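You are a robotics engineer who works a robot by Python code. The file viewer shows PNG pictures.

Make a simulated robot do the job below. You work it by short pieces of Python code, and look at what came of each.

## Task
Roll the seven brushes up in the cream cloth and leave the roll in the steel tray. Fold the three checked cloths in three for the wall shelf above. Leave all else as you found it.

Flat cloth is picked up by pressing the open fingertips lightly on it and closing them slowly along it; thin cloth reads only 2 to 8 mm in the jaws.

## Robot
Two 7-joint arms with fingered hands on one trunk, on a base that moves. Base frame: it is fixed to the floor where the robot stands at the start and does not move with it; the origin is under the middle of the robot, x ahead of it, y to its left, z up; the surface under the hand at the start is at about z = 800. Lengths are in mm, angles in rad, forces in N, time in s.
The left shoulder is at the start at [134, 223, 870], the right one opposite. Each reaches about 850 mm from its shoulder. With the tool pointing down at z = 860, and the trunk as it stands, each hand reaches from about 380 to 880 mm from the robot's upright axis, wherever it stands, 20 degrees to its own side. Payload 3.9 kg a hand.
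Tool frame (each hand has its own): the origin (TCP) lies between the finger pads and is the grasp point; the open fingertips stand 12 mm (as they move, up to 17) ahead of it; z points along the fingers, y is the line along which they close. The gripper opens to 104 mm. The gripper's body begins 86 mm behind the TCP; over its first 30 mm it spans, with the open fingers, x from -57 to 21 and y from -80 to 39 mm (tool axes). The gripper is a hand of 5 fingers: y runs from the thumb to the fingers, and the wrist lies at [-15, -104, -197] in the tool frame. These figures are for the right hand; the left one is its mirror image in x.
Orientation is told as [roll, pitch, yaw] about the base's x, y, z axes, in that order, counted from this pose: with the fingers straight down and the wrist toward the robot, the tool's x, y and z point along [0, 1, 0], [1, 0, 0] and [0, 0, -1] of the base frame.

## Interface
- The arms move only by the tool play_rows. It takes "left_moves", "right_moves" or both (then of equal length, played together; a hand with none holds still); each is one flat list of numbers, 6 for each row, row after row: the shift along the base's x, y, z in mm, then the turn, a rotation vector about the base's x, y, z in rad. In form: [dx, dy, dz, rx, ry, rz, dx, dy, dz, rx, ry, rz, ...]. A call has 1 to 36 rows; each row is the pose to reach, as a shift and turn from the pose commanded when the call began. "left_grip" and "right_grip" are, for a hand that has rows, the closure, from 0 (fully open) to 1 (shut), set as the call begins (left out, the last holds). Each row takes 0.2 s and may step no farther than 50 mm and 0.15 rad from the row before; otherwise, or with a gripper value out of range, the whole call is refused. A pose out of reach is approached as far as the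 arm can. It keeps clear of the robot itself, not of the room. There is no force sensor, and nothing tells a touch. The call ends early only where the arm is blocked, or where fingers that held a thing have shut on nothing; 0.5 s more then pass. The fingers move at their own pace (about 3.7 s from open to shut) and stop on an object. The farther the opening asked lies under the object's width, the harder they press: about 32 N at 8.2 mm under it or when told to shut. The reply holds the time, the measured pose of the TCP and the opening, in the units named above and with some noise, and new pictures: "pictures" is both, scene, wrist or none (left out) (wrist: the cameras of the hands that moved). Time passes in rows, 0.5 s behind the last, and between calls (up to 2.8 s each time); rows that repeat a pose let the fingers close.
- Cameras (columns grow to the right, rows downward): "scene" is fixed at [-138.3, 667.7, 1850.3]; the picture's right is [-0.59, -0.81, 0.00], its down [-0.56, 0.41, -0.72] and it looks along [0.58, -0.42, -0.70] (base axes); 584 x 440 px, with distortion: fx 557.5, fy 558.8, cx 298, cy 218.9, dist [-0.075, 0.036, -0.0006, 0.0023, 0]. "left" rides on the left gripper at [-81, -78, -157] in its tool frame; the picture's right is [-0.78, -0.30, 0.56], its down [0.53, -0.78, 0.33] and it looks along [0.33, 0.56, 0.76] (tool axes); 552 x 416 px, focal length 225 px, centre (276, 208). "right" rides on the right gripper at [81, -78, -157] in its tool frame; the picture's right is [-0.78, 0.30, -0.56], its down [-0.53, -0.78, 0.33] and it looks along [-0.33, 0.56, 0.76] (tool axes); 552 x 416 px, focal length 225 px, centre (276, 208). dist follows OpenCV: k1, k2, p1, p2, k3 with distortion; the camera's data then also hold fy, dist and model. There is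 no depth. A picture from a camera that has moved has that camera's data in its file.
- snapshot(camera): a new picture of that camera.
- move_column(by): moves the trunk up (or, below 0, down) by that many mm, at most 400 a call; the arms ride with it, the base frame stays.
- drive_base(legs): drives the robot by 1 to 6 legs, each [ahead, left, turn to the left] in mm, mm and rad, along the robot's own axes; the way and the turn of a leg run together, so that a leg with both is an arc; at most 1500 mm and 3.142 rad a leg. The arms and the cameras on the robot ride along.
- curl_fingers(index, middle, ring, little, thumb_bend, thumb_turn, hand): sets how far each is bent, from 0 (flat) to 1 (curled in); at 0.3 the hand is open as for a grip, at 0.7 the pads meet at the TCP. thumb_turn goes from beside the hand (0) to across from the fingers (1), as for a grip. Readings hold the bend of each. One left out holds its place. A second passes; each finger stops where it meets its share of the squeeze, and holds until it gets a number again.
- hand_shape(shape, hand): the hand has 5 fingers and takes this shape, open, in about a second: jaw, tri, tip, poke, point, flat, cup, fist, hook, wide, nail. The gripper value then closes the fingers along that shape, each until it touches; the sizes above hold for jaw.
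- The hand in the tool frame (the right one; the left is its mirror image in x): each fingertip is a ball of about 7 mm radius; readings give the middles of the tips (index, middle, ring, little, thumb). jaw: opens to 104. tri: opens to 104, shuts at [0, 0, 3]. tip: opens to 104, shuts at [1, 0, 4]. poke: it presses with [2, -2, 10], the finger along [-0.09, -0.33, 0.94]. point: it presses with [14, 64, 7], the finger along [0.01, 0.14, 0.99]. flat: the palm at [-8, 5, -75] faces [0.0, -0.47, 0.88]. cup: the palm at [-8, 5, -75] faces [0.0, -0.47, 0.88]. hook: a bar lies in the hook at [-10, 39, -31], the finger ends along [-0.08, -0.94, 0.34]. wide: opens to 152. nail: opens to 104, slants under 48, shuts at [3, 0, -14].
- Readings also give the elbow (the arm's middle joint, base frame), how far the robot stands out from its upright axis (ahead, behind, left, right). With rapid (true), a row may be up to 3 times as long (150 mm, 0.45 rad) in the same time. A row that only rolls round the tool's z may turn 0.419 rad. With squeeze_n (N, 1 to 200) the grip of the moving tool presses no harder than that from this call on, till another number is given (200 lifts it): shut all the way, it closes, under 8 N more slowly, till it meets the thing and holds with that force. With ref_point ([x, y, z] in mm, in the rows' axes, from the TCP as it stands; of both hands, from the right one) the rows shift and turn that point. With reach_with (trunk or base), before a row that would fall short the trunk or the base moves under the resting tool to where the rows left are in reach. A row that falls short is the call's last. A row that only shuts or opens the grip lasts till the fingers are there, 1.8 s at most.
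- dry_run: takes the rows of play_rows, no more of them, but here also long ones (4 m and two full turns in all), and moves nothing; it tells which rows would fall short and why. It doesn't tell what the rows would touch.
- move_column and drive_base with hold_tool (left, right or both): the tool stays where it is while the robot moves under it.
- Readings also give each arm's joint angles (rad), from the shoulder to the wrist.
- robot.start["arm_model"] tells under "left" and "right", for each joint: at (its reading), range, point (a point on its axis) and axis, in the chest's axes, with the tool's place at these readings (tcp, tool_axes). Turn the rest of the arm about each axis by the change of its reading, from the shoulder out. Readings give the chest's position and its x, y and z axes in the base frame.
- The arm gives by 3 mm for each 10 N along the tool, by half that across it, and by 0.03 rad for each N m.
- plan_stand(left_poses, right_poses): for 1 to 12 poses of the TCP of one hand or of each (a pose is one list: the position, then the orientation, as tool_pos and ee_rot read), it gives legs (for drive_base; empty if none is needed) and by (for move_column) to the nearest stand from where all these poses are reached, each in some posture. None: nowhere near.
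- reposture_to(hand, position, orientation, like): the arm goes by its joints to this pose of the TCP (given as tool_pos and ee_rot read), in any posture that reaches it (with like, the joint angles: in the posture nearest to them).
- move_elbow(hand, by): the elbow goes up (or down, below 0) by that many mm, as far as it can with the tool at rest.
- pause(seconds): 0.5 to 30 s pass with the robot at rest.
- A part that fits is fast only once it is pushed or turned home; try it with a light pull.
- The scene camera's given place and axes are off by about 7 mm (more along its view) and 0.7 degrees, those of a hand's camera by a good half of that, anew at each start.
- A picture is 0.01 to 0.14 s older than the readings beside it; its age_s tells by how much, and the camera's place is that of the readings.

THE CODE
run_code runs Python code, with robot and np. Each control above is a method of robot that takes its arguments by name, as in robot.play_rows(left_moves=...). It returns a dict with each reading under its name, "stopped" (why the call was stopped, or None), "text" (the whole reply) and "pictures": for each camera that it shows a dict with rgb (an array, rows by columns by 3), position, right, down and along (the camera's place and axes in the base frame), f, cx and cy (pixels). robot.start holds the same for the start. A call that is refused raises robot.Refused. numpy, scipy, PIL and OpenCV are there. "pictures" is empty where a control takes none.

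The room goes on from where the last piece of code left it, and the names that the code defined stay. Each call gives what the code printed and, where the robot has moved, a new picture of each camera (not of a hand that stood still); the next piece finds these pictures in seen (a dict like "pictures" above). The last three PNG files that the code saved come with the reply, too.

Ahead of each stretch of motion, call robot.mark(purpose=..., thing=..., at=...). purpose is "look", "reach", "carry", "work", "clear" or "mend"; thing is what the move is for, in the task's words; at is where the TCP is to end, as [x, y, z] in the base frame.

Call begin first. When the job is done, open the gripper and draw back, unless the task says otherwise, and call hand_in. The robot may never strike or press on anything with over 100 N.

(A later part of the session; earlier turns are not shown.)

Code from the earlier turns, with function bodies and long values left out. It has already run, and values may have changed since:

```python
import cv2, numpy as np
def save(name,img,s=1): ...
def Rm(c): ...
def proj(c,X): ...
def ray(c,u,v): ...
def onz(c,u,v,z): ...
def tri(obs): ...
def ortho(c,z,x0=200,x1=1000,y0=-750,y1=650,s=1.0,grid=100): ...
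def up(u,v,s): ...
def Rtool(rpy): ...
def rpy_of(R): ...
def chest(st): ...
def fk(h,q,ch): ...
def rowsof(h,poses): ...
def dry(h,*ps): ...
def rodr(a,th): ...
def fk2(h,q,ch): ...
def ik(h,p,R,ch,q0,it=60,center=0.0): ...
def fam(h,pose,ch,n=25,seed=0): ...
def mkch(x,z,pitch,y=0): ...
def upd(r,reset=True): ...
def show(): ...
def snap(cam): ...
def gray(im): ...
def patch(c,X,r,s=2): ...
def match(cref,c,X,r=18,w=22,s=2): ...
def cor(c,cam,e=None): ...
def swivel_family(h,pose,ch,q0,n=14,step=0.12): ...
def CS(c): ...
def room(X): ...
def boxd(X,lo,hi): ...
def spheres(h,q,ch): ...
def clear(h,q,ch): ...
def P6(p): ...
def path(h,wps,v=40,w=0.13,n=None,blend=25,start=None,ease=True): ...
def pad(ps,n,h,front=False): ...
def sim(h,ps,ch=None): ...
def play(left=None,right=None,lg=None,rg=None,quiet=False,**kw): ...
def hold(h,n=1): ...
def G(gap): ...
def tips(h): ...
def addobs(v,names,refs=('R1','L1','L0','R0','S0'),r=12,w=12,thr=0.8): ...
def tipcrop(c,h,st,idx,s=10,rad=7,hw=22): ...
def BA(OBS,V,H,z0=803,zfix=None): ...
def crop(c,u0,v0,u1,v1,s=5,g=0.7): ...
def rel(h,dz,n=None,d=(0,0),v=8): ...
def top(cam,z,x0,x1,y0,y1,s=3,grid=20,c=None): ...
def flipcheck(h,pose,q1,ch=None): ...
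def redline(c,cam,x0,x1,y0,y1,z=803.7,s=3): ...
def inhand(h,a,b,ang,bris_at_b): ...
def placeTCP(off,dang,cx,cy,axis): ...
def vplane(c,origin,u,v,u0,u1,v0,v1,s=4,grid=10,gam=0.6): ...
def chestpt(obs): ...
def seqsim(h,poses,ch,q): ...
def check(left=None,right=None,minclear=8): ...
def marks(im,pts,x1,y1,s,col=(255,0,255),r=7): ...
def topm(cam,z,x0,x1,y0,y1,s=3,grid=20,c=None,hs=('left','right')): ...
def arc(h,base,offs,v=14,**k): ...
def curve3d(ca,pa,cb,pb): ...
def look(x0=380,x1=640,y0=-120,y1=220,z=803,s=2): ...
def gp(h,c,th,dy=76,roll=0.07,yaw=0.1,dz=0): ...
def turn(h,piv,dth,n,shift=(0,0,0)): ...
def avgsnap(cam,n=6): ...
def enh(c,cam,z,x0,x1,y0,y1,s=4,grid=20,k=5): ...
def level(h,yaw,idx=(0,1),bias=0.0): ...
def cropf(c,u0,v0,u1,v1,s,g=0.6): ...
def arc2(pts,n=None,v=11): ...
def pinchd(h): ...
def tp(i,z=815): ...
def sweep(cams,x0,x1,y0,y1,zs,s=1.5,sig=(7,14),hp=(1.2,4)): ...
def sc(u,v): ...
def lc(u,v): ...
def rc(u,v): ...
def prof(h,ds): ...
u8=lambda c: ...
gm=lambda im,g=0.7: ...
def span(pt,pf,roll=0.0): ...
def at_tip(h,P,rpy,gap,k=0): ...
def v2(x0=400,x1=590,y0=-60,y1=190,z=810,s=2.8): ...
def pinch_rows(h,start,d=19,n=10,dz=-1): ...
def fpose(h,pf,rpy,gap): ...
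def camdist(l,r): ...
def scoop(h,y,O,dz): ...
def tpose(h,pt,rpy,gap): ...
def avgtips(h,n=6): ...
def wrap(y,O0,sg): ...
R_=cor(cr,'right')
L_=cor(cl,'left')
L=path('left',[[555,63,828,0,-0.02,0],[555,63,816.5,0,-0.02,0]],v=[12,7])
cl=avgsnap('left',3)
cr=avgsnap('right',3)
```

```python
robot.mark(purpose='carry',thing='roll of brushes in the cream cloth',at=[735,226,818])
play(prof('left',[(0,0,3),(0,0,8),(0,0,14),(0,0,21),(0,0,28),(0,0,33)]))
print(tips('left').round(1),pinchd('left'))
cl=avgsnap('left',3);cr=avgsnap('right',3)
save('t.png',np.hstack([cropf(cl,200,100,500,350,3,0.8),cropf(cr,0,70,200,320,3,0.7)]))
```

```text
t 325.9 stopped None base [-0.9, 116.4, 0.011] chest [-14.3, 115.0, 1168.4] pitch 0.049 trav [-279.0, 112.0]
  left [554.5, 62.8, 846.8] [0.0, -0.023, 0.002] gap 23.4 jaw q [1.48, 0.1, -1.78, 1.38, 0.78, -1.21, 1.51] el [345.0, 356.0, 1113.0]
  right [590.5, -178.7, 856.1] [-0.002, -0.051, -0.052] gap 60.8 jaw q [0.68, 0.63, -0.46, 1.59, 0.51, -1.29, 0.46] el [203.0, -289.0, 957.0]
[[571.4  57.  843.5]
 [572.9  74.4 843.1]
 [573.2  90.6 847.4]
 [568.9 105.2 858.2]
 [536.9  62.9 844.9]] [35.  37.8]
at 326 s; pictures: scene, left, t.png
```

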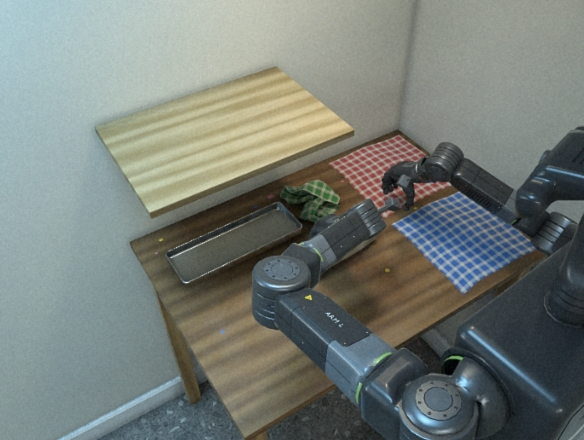

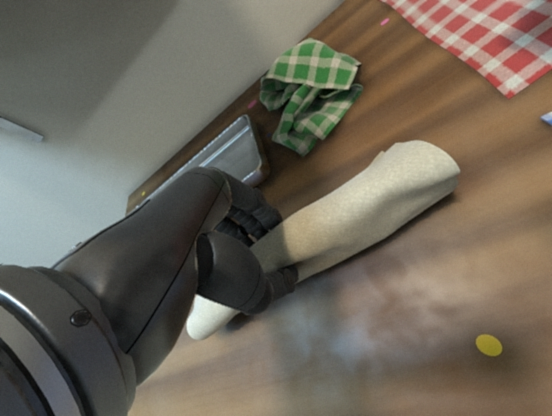

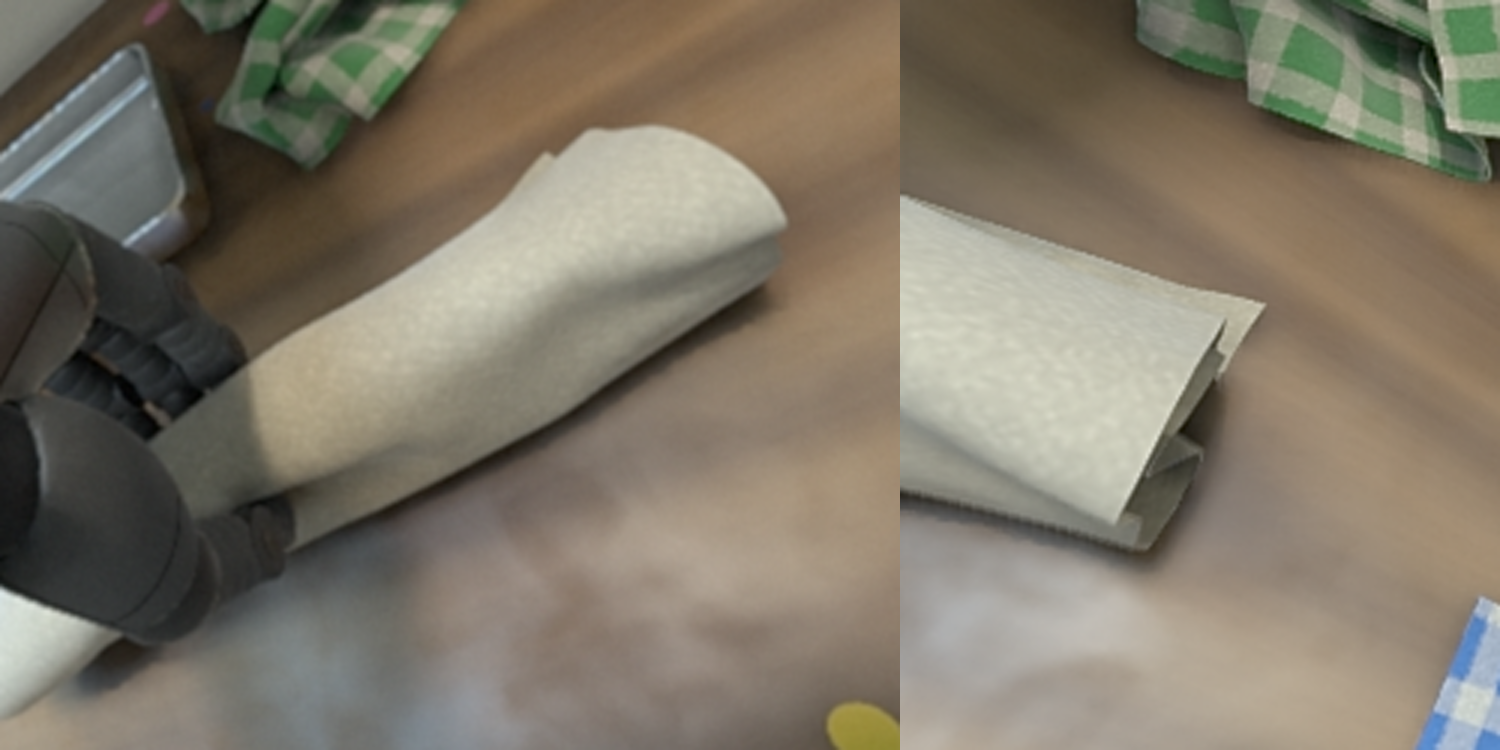

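```python
cr=avgsnap('right',12);cl=avgsnap('left',8);cs=avgsnap('scene',6)
save('t.png',np.hstack([cropf(cr,40,150,140,270,7,0.5),cropf(cl,370,120,470,240,7,0.6)]))
save('t3.png',cropf(cl,160,230,310,360,6,0.6))
save('s.png',cropf(cs,280,200,400,300,8,0.8))
R_=cor(cr,'right');L_=cor(cl,'left')
for nm,a,b in [('rear bottom',(81,252),(459,191)),('rear top',(73,244),(462,175)),('hem',(122,171),(382,151))]:
    print(nm,tri([(R_,*a),(L_,*b)]))
r=robot.snapshot(camera='left');print({k:r[k] for k in r if 'gap' in k})
```

```text
rear bottom (array([540.82642478, -69.51633792, 817.42661098]), [[-0.5, 2.1], [-1.9, -1.1]])
rear top (array([538.5380435 , -68.71877449, 845.48708089]), [[-0.5, 1.8], [-1.6, -0.9]])
hem (array([614.70919138, -52.62257034, 801.62923885]), [[-0.1, 0.4], [-0.2, -0.2]])
{}
at 328 s; pictures: t.png, t3.png, s.png
```

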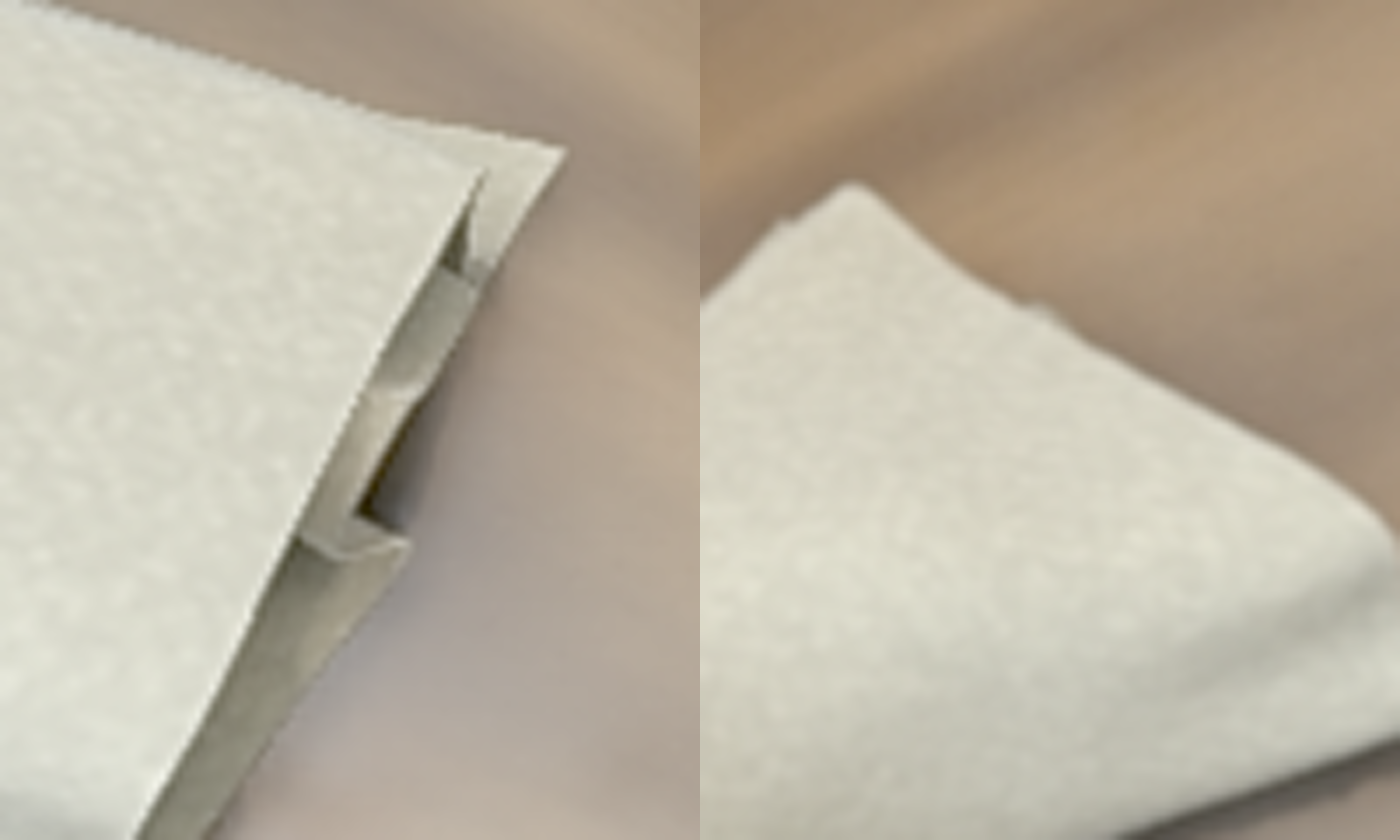

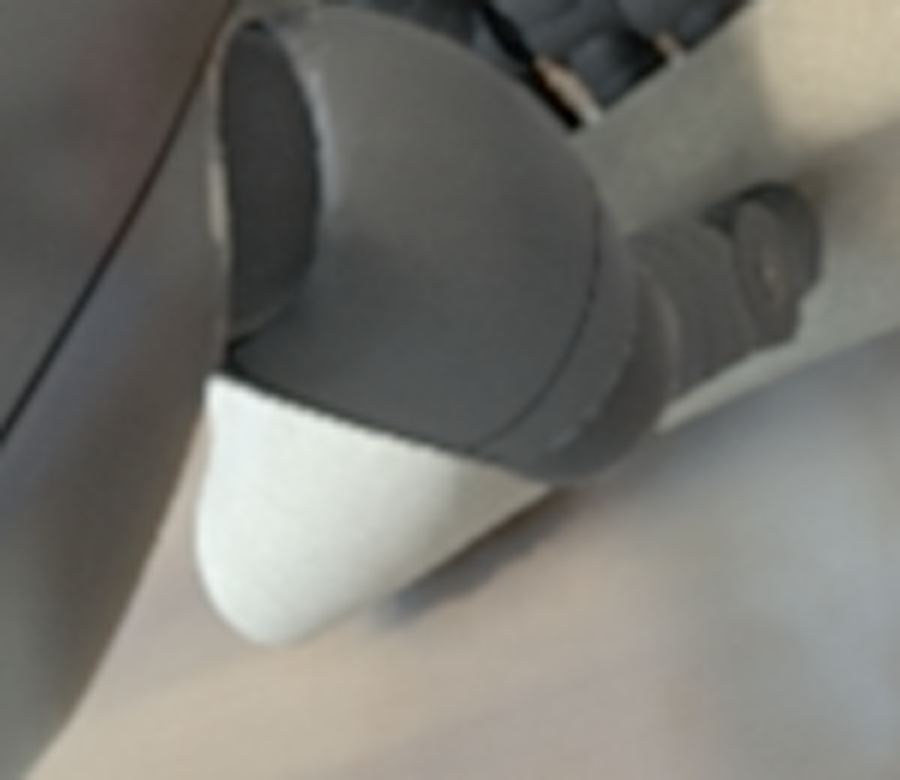

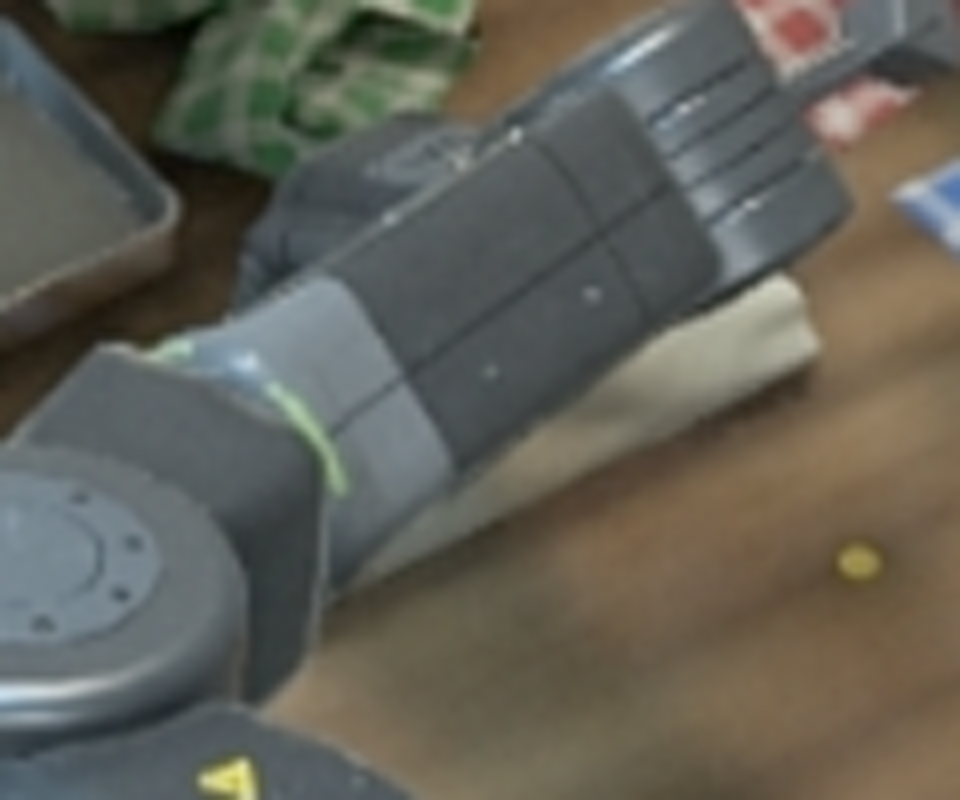

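```python
play(prof('left',[(0,0,1),(0,0,4),(0,0,9),(0,0,14),(0,0,19),(0,0,22)]),lg=1,squeeze_n=10)
print(tips('left').round(1),pinchd('left'))
cr=avgsnap('right',6);cl=avgsnap('left',6);cs=avgsnap('scene',4)
save('t.png',np.hstack([cropf(cr,20,140,160,280,6,0.5),cropf(cl,350,110,490,250,6,0.6)]))
save('t3.png',cropf(cl,160,120,480,370,3.5,0.7))
save('s.png',cropf(cs,280,200,400,300,8,0.8))
```

```text
t 329.6 stopped None base [-0.9, 116.4, 0.011] chest [-14.3, 115.0, 1168.4] pitch 0.049 trav [-279.0, 112.0]
  left [554.6, 62.6, 868.9] [-0.002, -0.023, 0.002] gap 9.3 jaw q [1.51, 0.11, -1.75, 1.4, 0.81, -1.25, 1.49] el [346.0, 359.0, 1124.0]
  right [590.5, -178.7, 856.1] [-0.002, -0.051, -0.052] gap 60.8 jaw q [0.68, 0.63, -0.46, 1.59, 0.51, -1.29, 0.46] el [203.0, -289.0, 957.0]
[[565.1  56.5 865.1]
 [565.2  73.3 865.2]
 [565.4  91.  870.2]
 [559.4 105.6 881.6]
 [541.8  61.9 865.9]] [24.  26.1]
at 330 s; pictures: scene, left, t.png, t3.png, s.png
```

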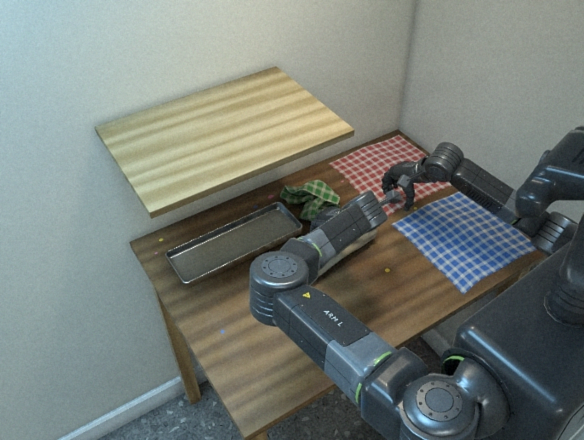

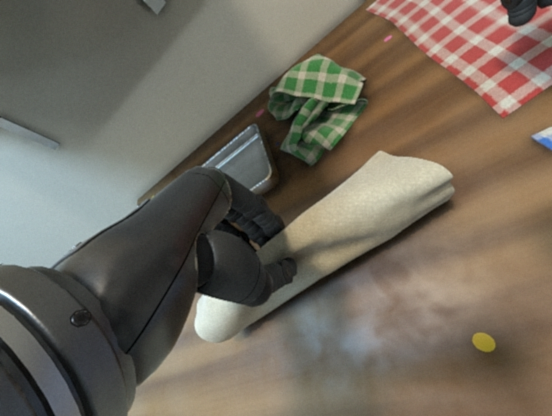

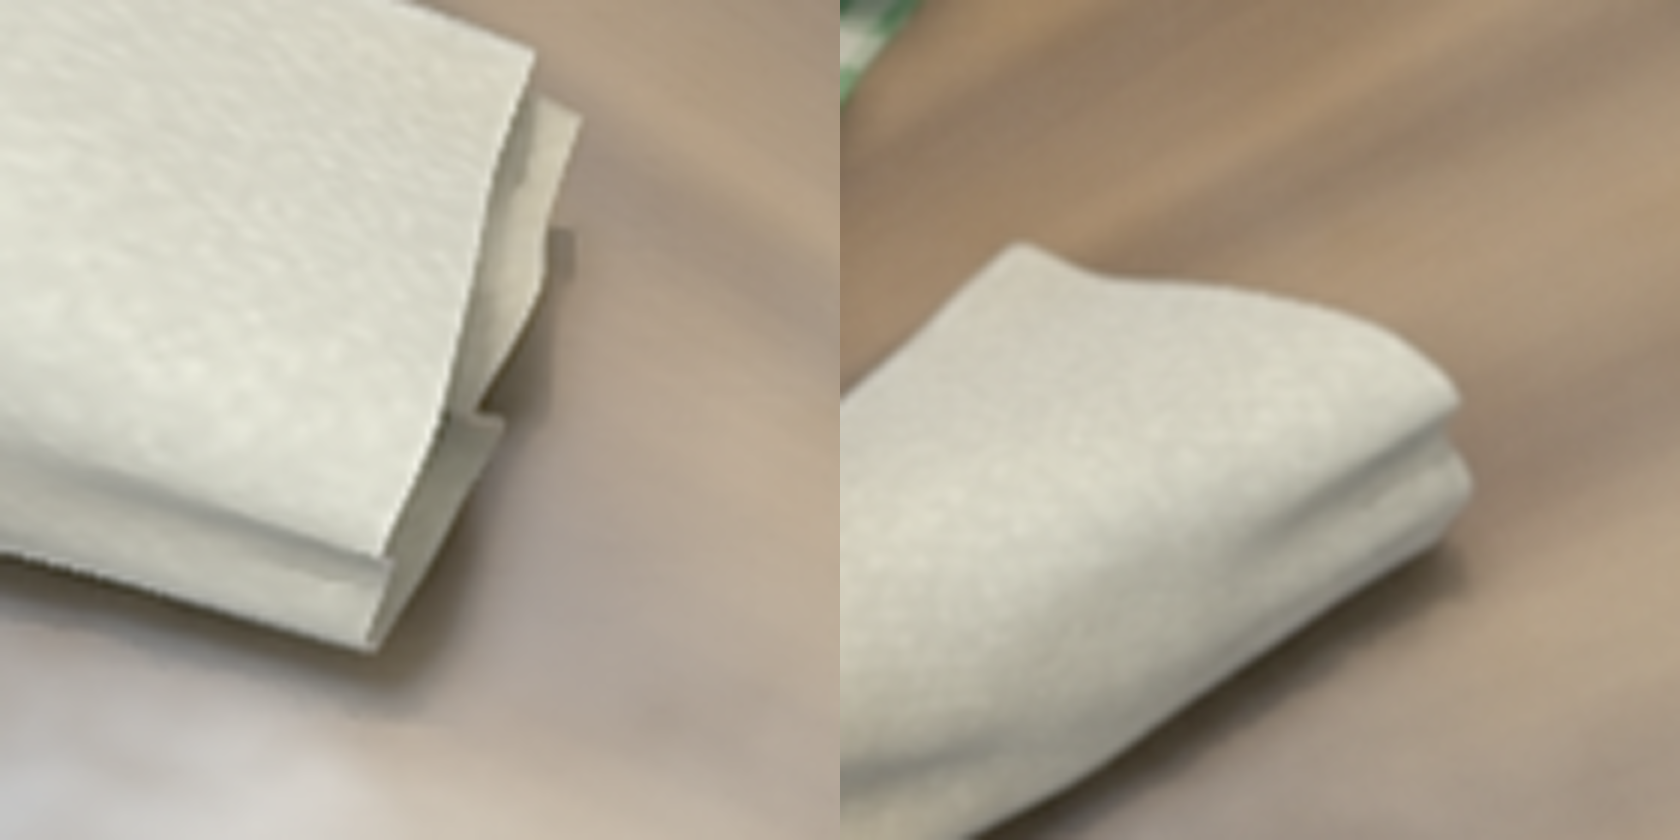

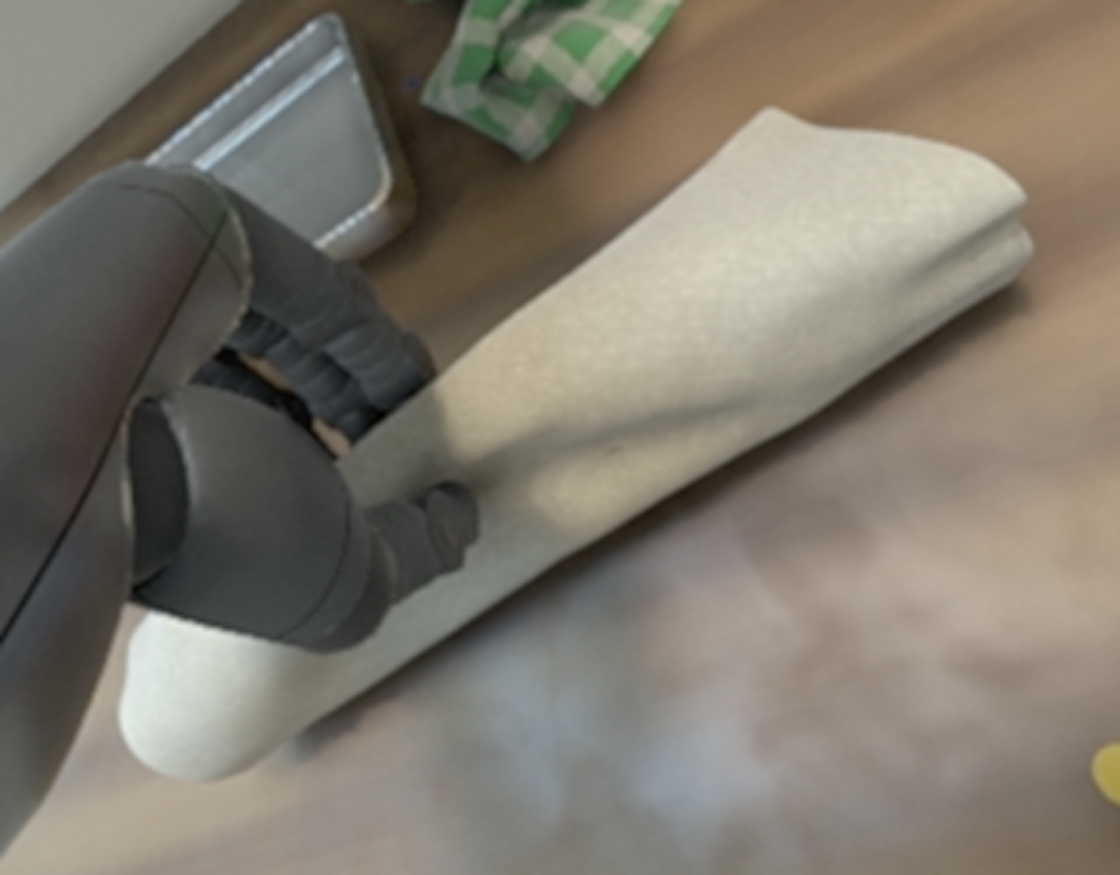

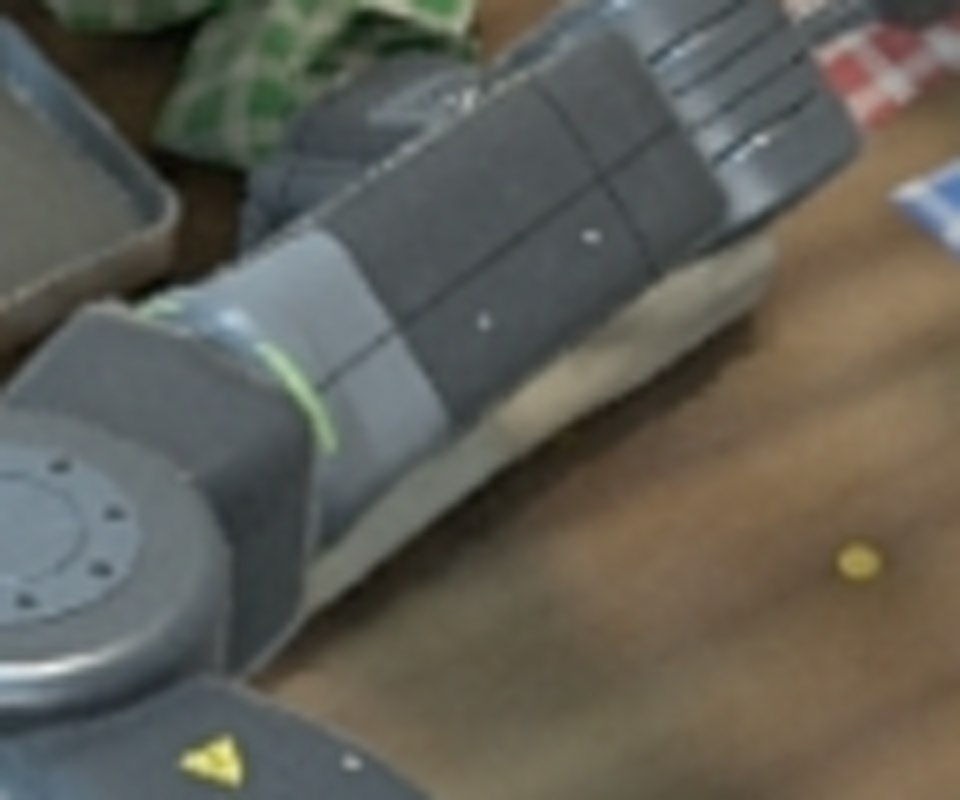

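```python
R_=cor(cr,'right');L_=cor(cl,'left');S_=cor(cs,'scene')
for nm,a,b in [('rear bottom',(82.5,249),(453,199)),('rear top',(83.5,232.5),(453.3,176.5)),('front',(109,148.5),(380.5,150.5))]:
    print(nm,tri([(R_,*a),(L_,*b)]))
print(L_['position'],S_['position'],R_['position'])
a=vplane(u8(S_),[545,0,0],[0,-1,0],[0,0,1],-220,100,780,900,s=4,grid=20,gam=0.8)
b=vplane(u8(L_),[545,0,0],[0,-1,0],[0,0,1],-220,100,780,900,s=4,grid=20,gam=0.8)
save('t.png',np.vstack([a,b]))
save('t3.png',np.hstack([gm(topm('left',z,490,660,-100,240,2.2,20,c=u8(cl))) for z in (800,830)]))
```

```text
rear bottom (array([543.37708596, -69.08994007, 819.40795271]), [[-0.1, 0.5], [-0.3, -0.3]])
rear top (array([545.29685232, -70.11014424, 852.71501453]), [[0.1, -0.2], [0.2, 0.1]])
front (array([601.97306181, -48.53034453, 844.74179017]), [[-0.4, 1.0], [-0.6, -0.6]])
[ 475.95462121  -17.16032132 1023.92343245] [-135.04591516  665.31699095 1845.80609752] [ 508.9931332  -100.56247529 1004.7277038 ]
at 330 s; pictures: t.png, t3.png
```

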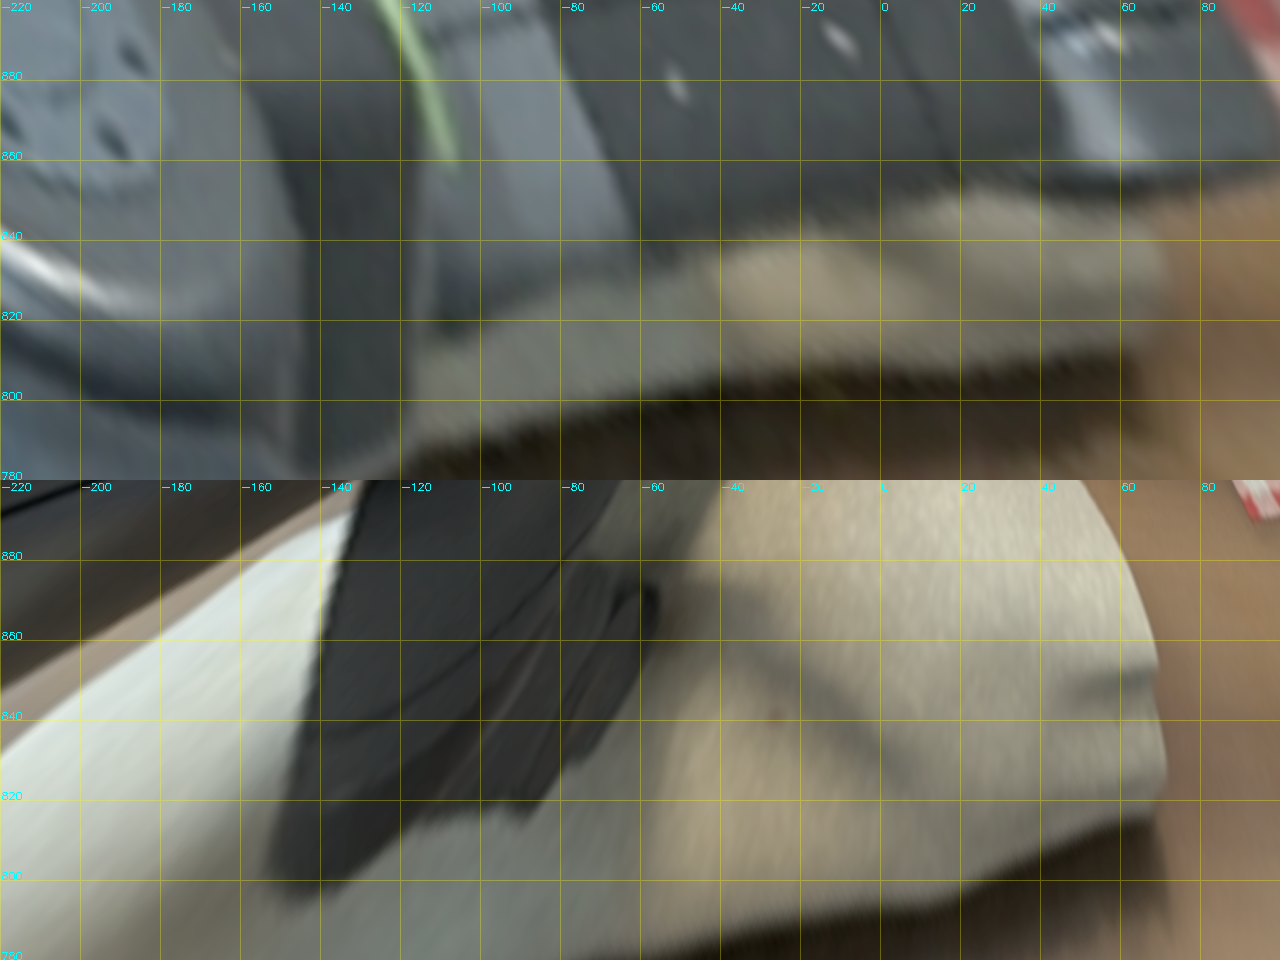

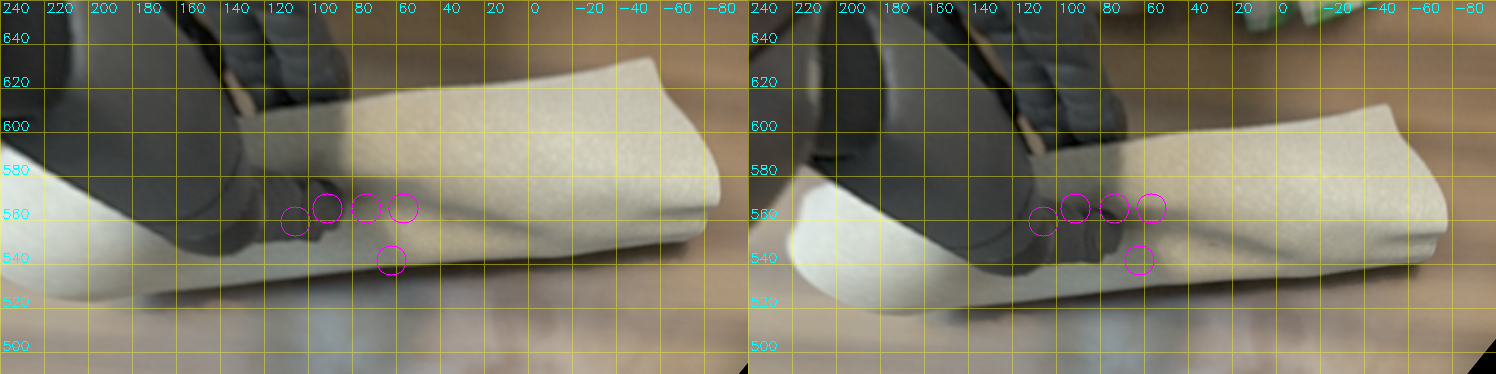

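```python
wp=[[551,63,864,0,-0.06,0],[536,63,860,0,-0.17,0],[520,63,851,0,-0.29,0],[507,63,838,0,-0.41,0],[499,63,825,0,-0.5,0]]
L=path('left',wp,v=8,w=0.07)
if check(L):
    robot.mark(purpose='mend',thing='roll of brushes in the cream cloth',at=[499,63,825])
    play(L)
print(tips('left').round(1),pinchd('left'))
cr=avgsnap('right',6);cl=avgsnap('left',6);cs=avgsnap('scene',4)
save('t.png',np.hstack([cropf(cr,0,140,180,330,4.5,0.5),cropf(cl,300,130,490,320,4.5,0.6)]))
save('s.png',cropf(cs,280,200,410,320,7,0.8))
```

```text
left 12 {'clear': (55, 'table', 'knuck'), 'err': np.float64(0.2), 'margin': np.float64(0.47), 'q': [1.37, 0.09, -2.01, 1.7, 0.12, -1.54, 2.01], 'el': [338.0, 352.0, 1075.0]}
['every row is in reach']
t 333.6 stopped None base [-0.9, 116.4, 0.011] chest [-14.3, 114.8, 1167.4] pitch 0.05 trav [-279.0, 112.0]
  left [498.6, 62.8, 823.1] [0.0, -0.501, -0.002] gap 8.0 jaw q [1.37, 0.08, -2.03, 1.7, 0.12, -1.54, 2.02] el [337.0, 352.0, 1073.0]
  right [591.1, -178.8, 855.4] [-0.002, -0.051, -0.052] gap 60.8 jaw q [0.69, 0.63, -0.46, 1.59, 0.51, -1.29, 0.46] el [204.0, -289.0, 956.0]
[[510.3  56.5 824. ]
 [509.7  73.5 824.7]
 [507.7  91.2 829.3]
 [497.1 105.8 836.7]
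 [489.3  62.8 814.8]] [23.7 25. ]
at 334 s; pictures: scene, left, t.png, s.png
```

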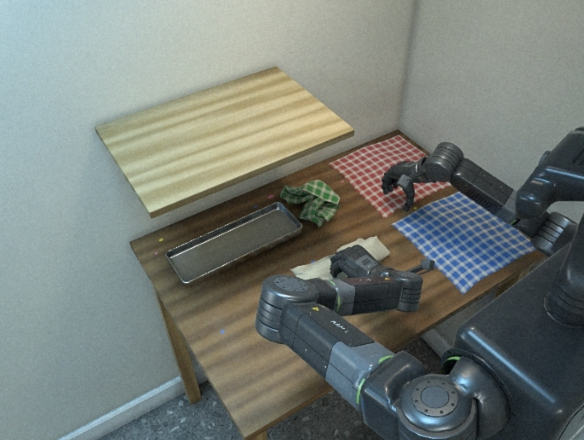

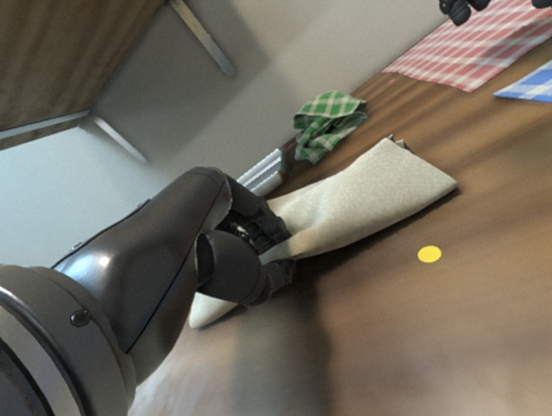

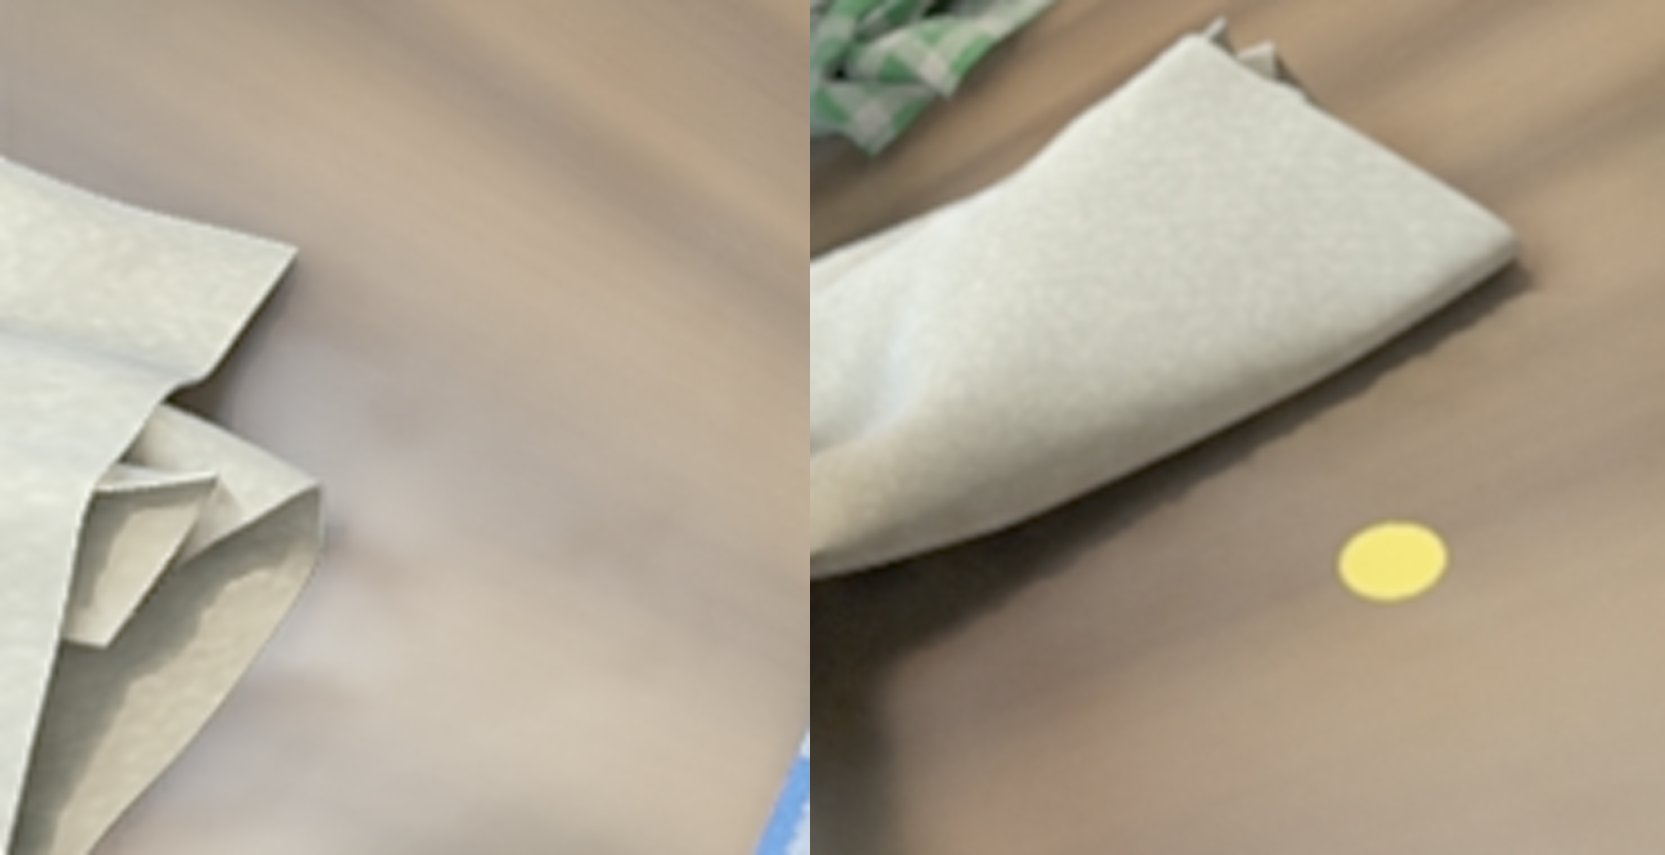

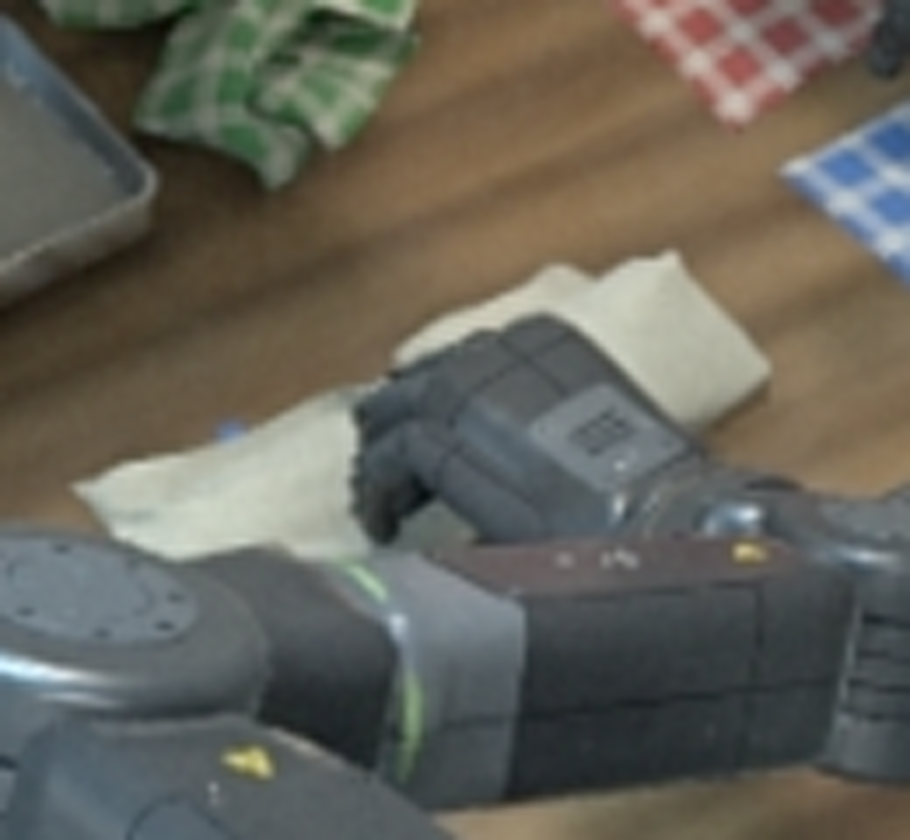

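```python
L=path('left',[[498,63,826,0,-0.5,0],[492,63,827,0,-0.5,0],[478,63,828,0,-0.5,0],[462,63,836,0,-0.48,0],[458,75,858,0,-0.38,0],[500,150,872,0,-0.15,0],[520,195,866,0,-0.06,0]],v=[0.5,4,9,12,20,35,30])
n=len(L)
Rr=pad(path('right',[[560,-130,866,0,-0.05,0],[520,-75,866,0,-0.06,0]],v=30),n,'right',front=True)
print(n,camdist(L,Rr))
if check(L,Rr):
    robot.mark(purpose='mend',thing='roll of brushes in the cream cloth',at=[520,195,866])
    play(L,Rr,lg=G(34),rg=G(34))
cl,cr,cs=v2(440,640,-110,240,818,2.2)
```

```text
15 107.02428363130424
left 15 {'clear': (55, 'table', 'knuck'), 'err': np.float64(0.3), 'margin': np.float64(0.36), 'q': [1.57, 0.52, -1.85, 1.83, 0.71, -1.2, 1.57], 'el': [314.0, 486.0, 1143.0]}
right 15 {'clear': (53, 'side', 'elbow'), 'err': np.float64(0.3), 'margin': np.float64(0.5), 'q': [0.61, 0.55, -0.55, 1.93, 0.37, -1.51, 0.66], 'el': [195.0, -268.0, 928.0]}
['every row is in reach']
t 339.0 stopped None base [-0.9, 116.4, 0.011] chest [-14.8, 116.2, 1167.9] pitch 0.049 trav [-279.0, 112.0]
  left [519.9, 195.9, 863.7] [0.0, -0.059, -0.003] gap 34.2 jaw q [1.57, 0.51, -1.86, 1.82, 0.7, -1.19, 1.58] el [314.0, 487.0, 1142.0]
  right [520.0, -74.7, 866.2] [-0.005, -0.059, 0.0] gap 34.6 jaw q [0.6, 0.55, -0.55, 1.93, 0.36, -1.5, 0.66] el [192.0, -267.0, 929.0]
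at 339 s; pictures: scene, right, left, t.png, t3.png, s.png
```

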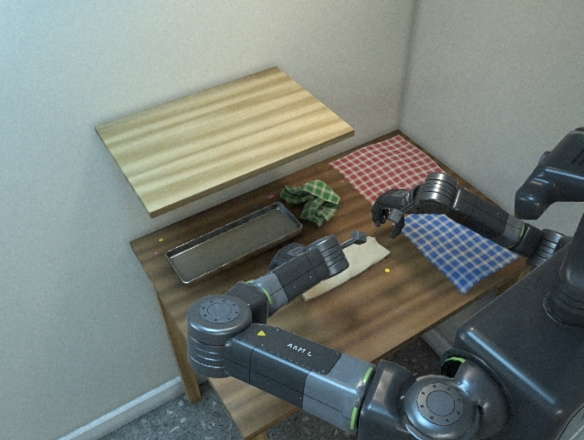

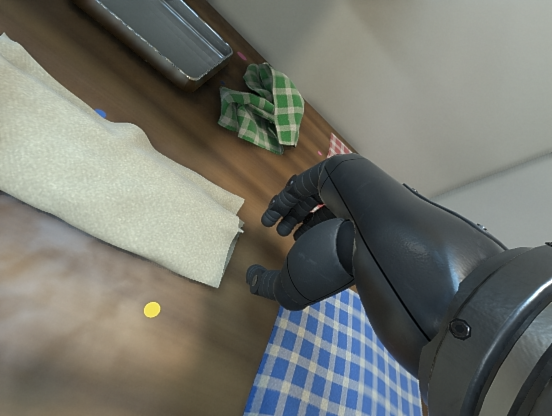

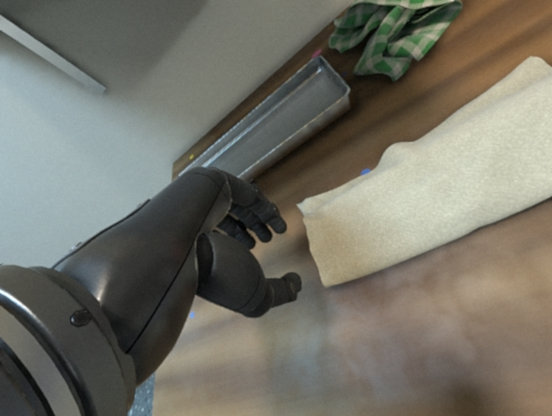

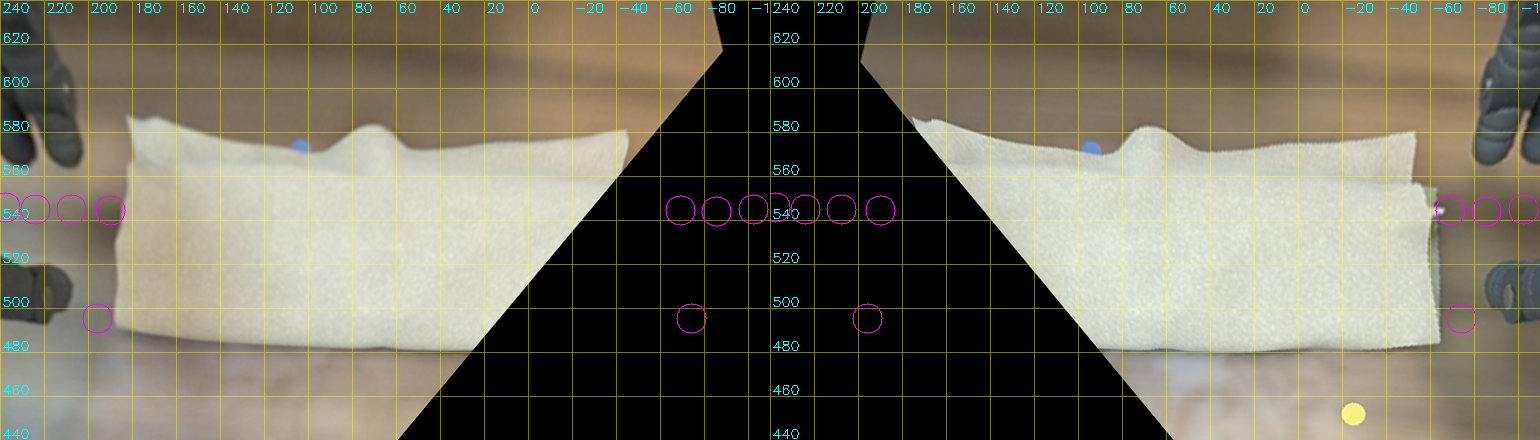

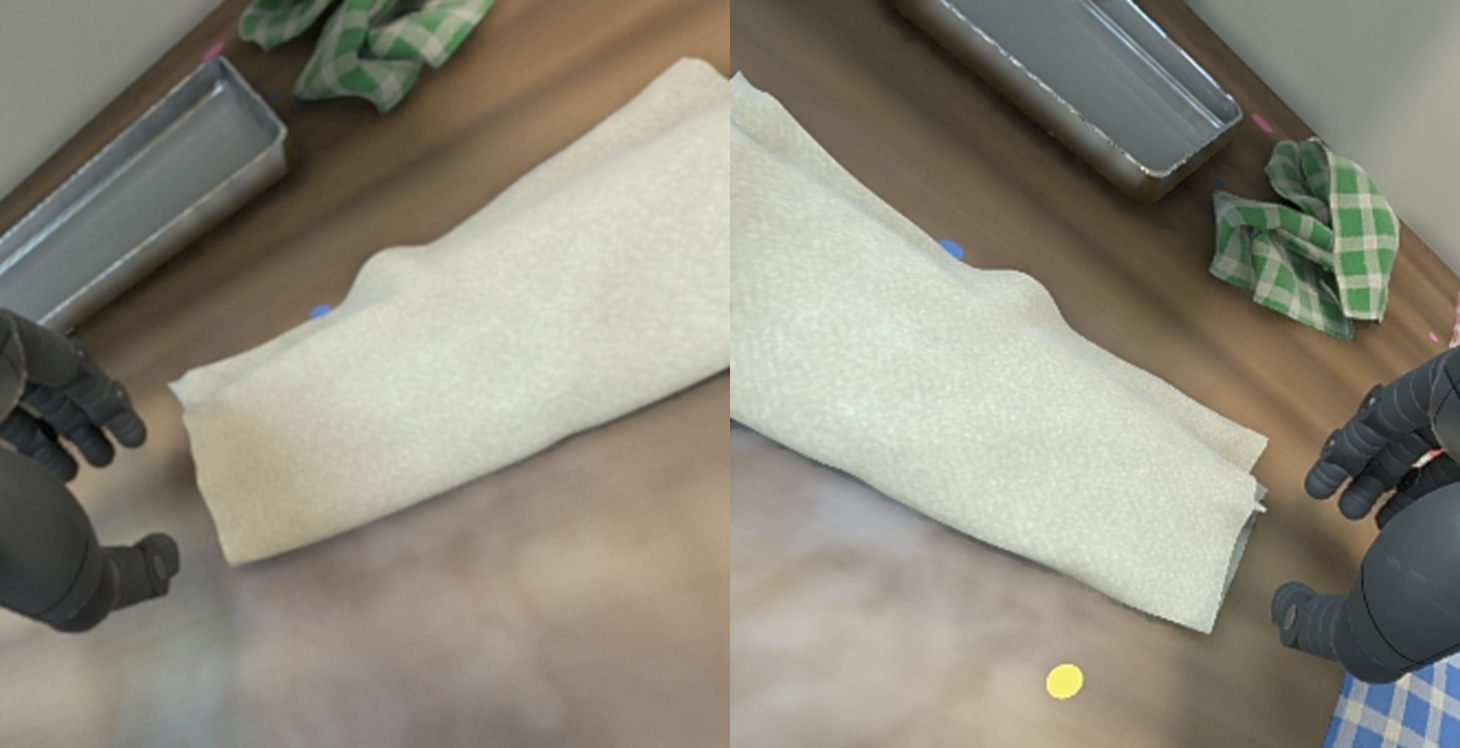

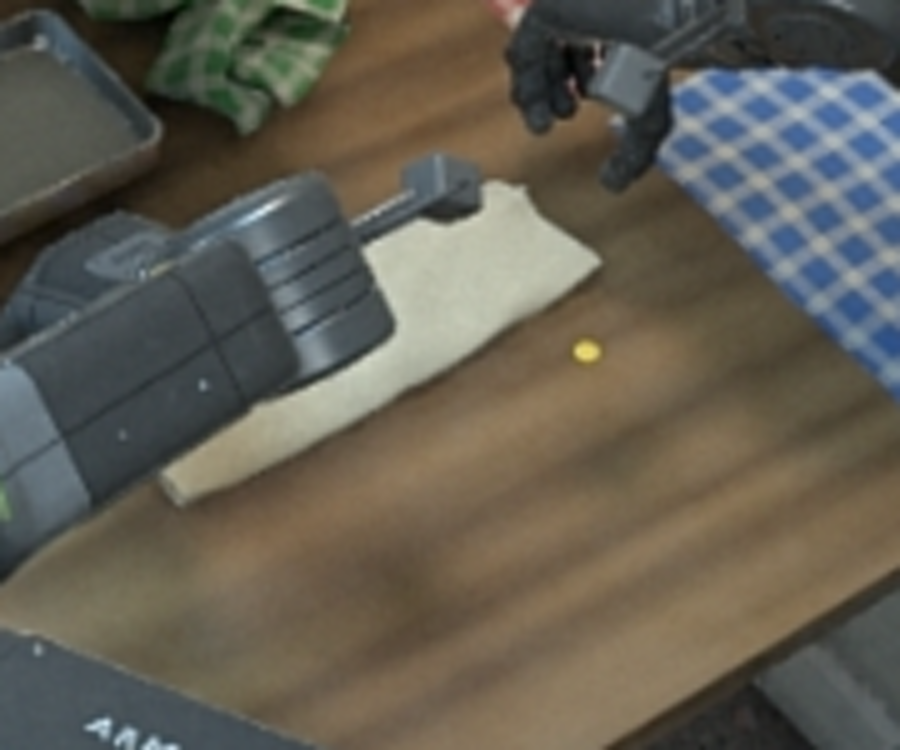

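```python
cl=avgsnap('left',16);cr=avgsnap('right',16)
L_,R_=cor(cl,'left'),cor(cr,'right')
def sweep2(cams,x0,x1,y0,y1,zs,s=1.5,sig=(4,14)):
    sc=[]
    for z in zs:
        ims=[]
        for c in cams:
            im=ortho(c,z,x0,x1,y0,y1,s,0).astype(np.float32).mean(2)
            im=np.log(np.maximum(im,5));d=cv2.GaussianBlur(im,(0,0),0.7*s)-cv2.GaussianBlur(im,(0,0),sigmaX=2.5*s,sigmaY=0.7*s)
            ims.append(np.clip(d,-0.01,0.01))
        g=lambda a:cv2.GaussianBlur(a,(0,0),sigmaX=sig[1],sigmaY=sig[0])
        sc.append(g(ims[0]*ims[1])/np.sqrt(g(ims[0]**2)*g(ims[1]**2)+1e-14))
    sc=np.array(sc);return np.array(zs)[sc.argmax(0)],sc.max(0)
Z,S=sweep2([L_,R_],470,600,-60,190,np.arange(798,842,1.0))
ys=(150,120,95,70,45,20,-5,-30)
print(ys)
for x in range(590,474,-6):
    i=int((600-x)*1.5)
    print(x,' '.join('%d/%.1f'%(Z[i,int((190-y)*1.5)],S[i,int((190-y)*1.5)]) for y in ys))
save('t.png',np.hstack([cropf(cl,280,180,360,300,7,0.8),cropf(cr,185,180,265,300,7,0.7)]))
save('t3.png',np.hstack([gm(topm('left',803,470,620,-80,210,2.6,20,c=u8(cl))),gm(topm('right',803,470,620,-80,210,2.6,20,c=u8(cr)))]))
```

```text
(150, 120, 95, 70, 45, 20, -5, -30)
590 812/0.4 800/0.4 802/0.4 810/0.5 840/0.2 798/0.5 836/0.3 807/0.3
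584 813/0.6 833/0.3 803/0.8 811/0.6 806/0.5 819/0.3 837/0.3 806/0.4
578 808/0.6 805/0.6 804/0.6 815/0.3 835/0.3 822/0.4 807/0.6 806/0.6
572 841/0.2 824/0.2 833/0.3 816/0.3 808/0.2 836/0.3 808/0.6 806/0.6
566 819/0.3 820/0.3 830/0.2 830/0.4 833/0.2 837/0.3 833/0.4 841/0.2
560 840/0.5 821/0.7 831/0.3 822/0.4 808/0.3 820/0.4 808/0.2 836/0.1
554 840/0.3 822/0.7 823/0.7 823/0.7 822/0.5 821/0.5 820/0.3 831/0.3
548 841/0.3 824/0.7 823/0.8 823/0.8 823/0.8 823/0.7 823/0.3 810/0.2
542 841/0.1 824/0.6 822/0.8 821/0.8 822/0.8 824/0.8 824/0.6 798/0.1
536 798/0.1 822/0.5 822/0.8 821/0.8 821/0.8 823/0.7 824/0.5 833/0.2
530 836/0.1 822/0.4 822/0.8 822/0.7 822/0.8 823/0.8 823/0.4 832/0.1
524 822/0.1 822/0.3 822/0.8 823/0.7 822/0.8 822/0.7 822/0.3 811/0.1
518 811/0.0 820/0.2 821/0.7 821/0.7 822/0.7 820/0.5 841/0.2 804/0.0
512 798/0.0 840/0.1 820/0.6 819/0.7 821/0.7 818/0.5 818/0.2 800/0.0
506 800/0.0 841/0.1 819/0.5 819/0.7 820/0.6 816/0.5 814/0.1 810/0.0
500 813/0.0 812/0.1 817/0.4 818/0.6 818/0.6 815/0.4 814/0.1 814/0.0
494 813/0.0 803/0.1 815/0.3 815/0.5 816/0.6 814/0.3 814/0.1 814/0.0
488 841/0.0 838/0.0 798/0.3 811/0.5 812/0.4 828/0.1 798/0.1 803/0.0
482 825/0.0 798/0.1 798/0.4 798/0.4 801/0.3 806/0.1 836/0.0 798/-0.0
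476 841/0.0 832/0.0 834/0.2 800/0.7 822/0.2 827/0.2 807/0.0 798/-0.0
at 339 s; pictures: t.png, t3.png
```

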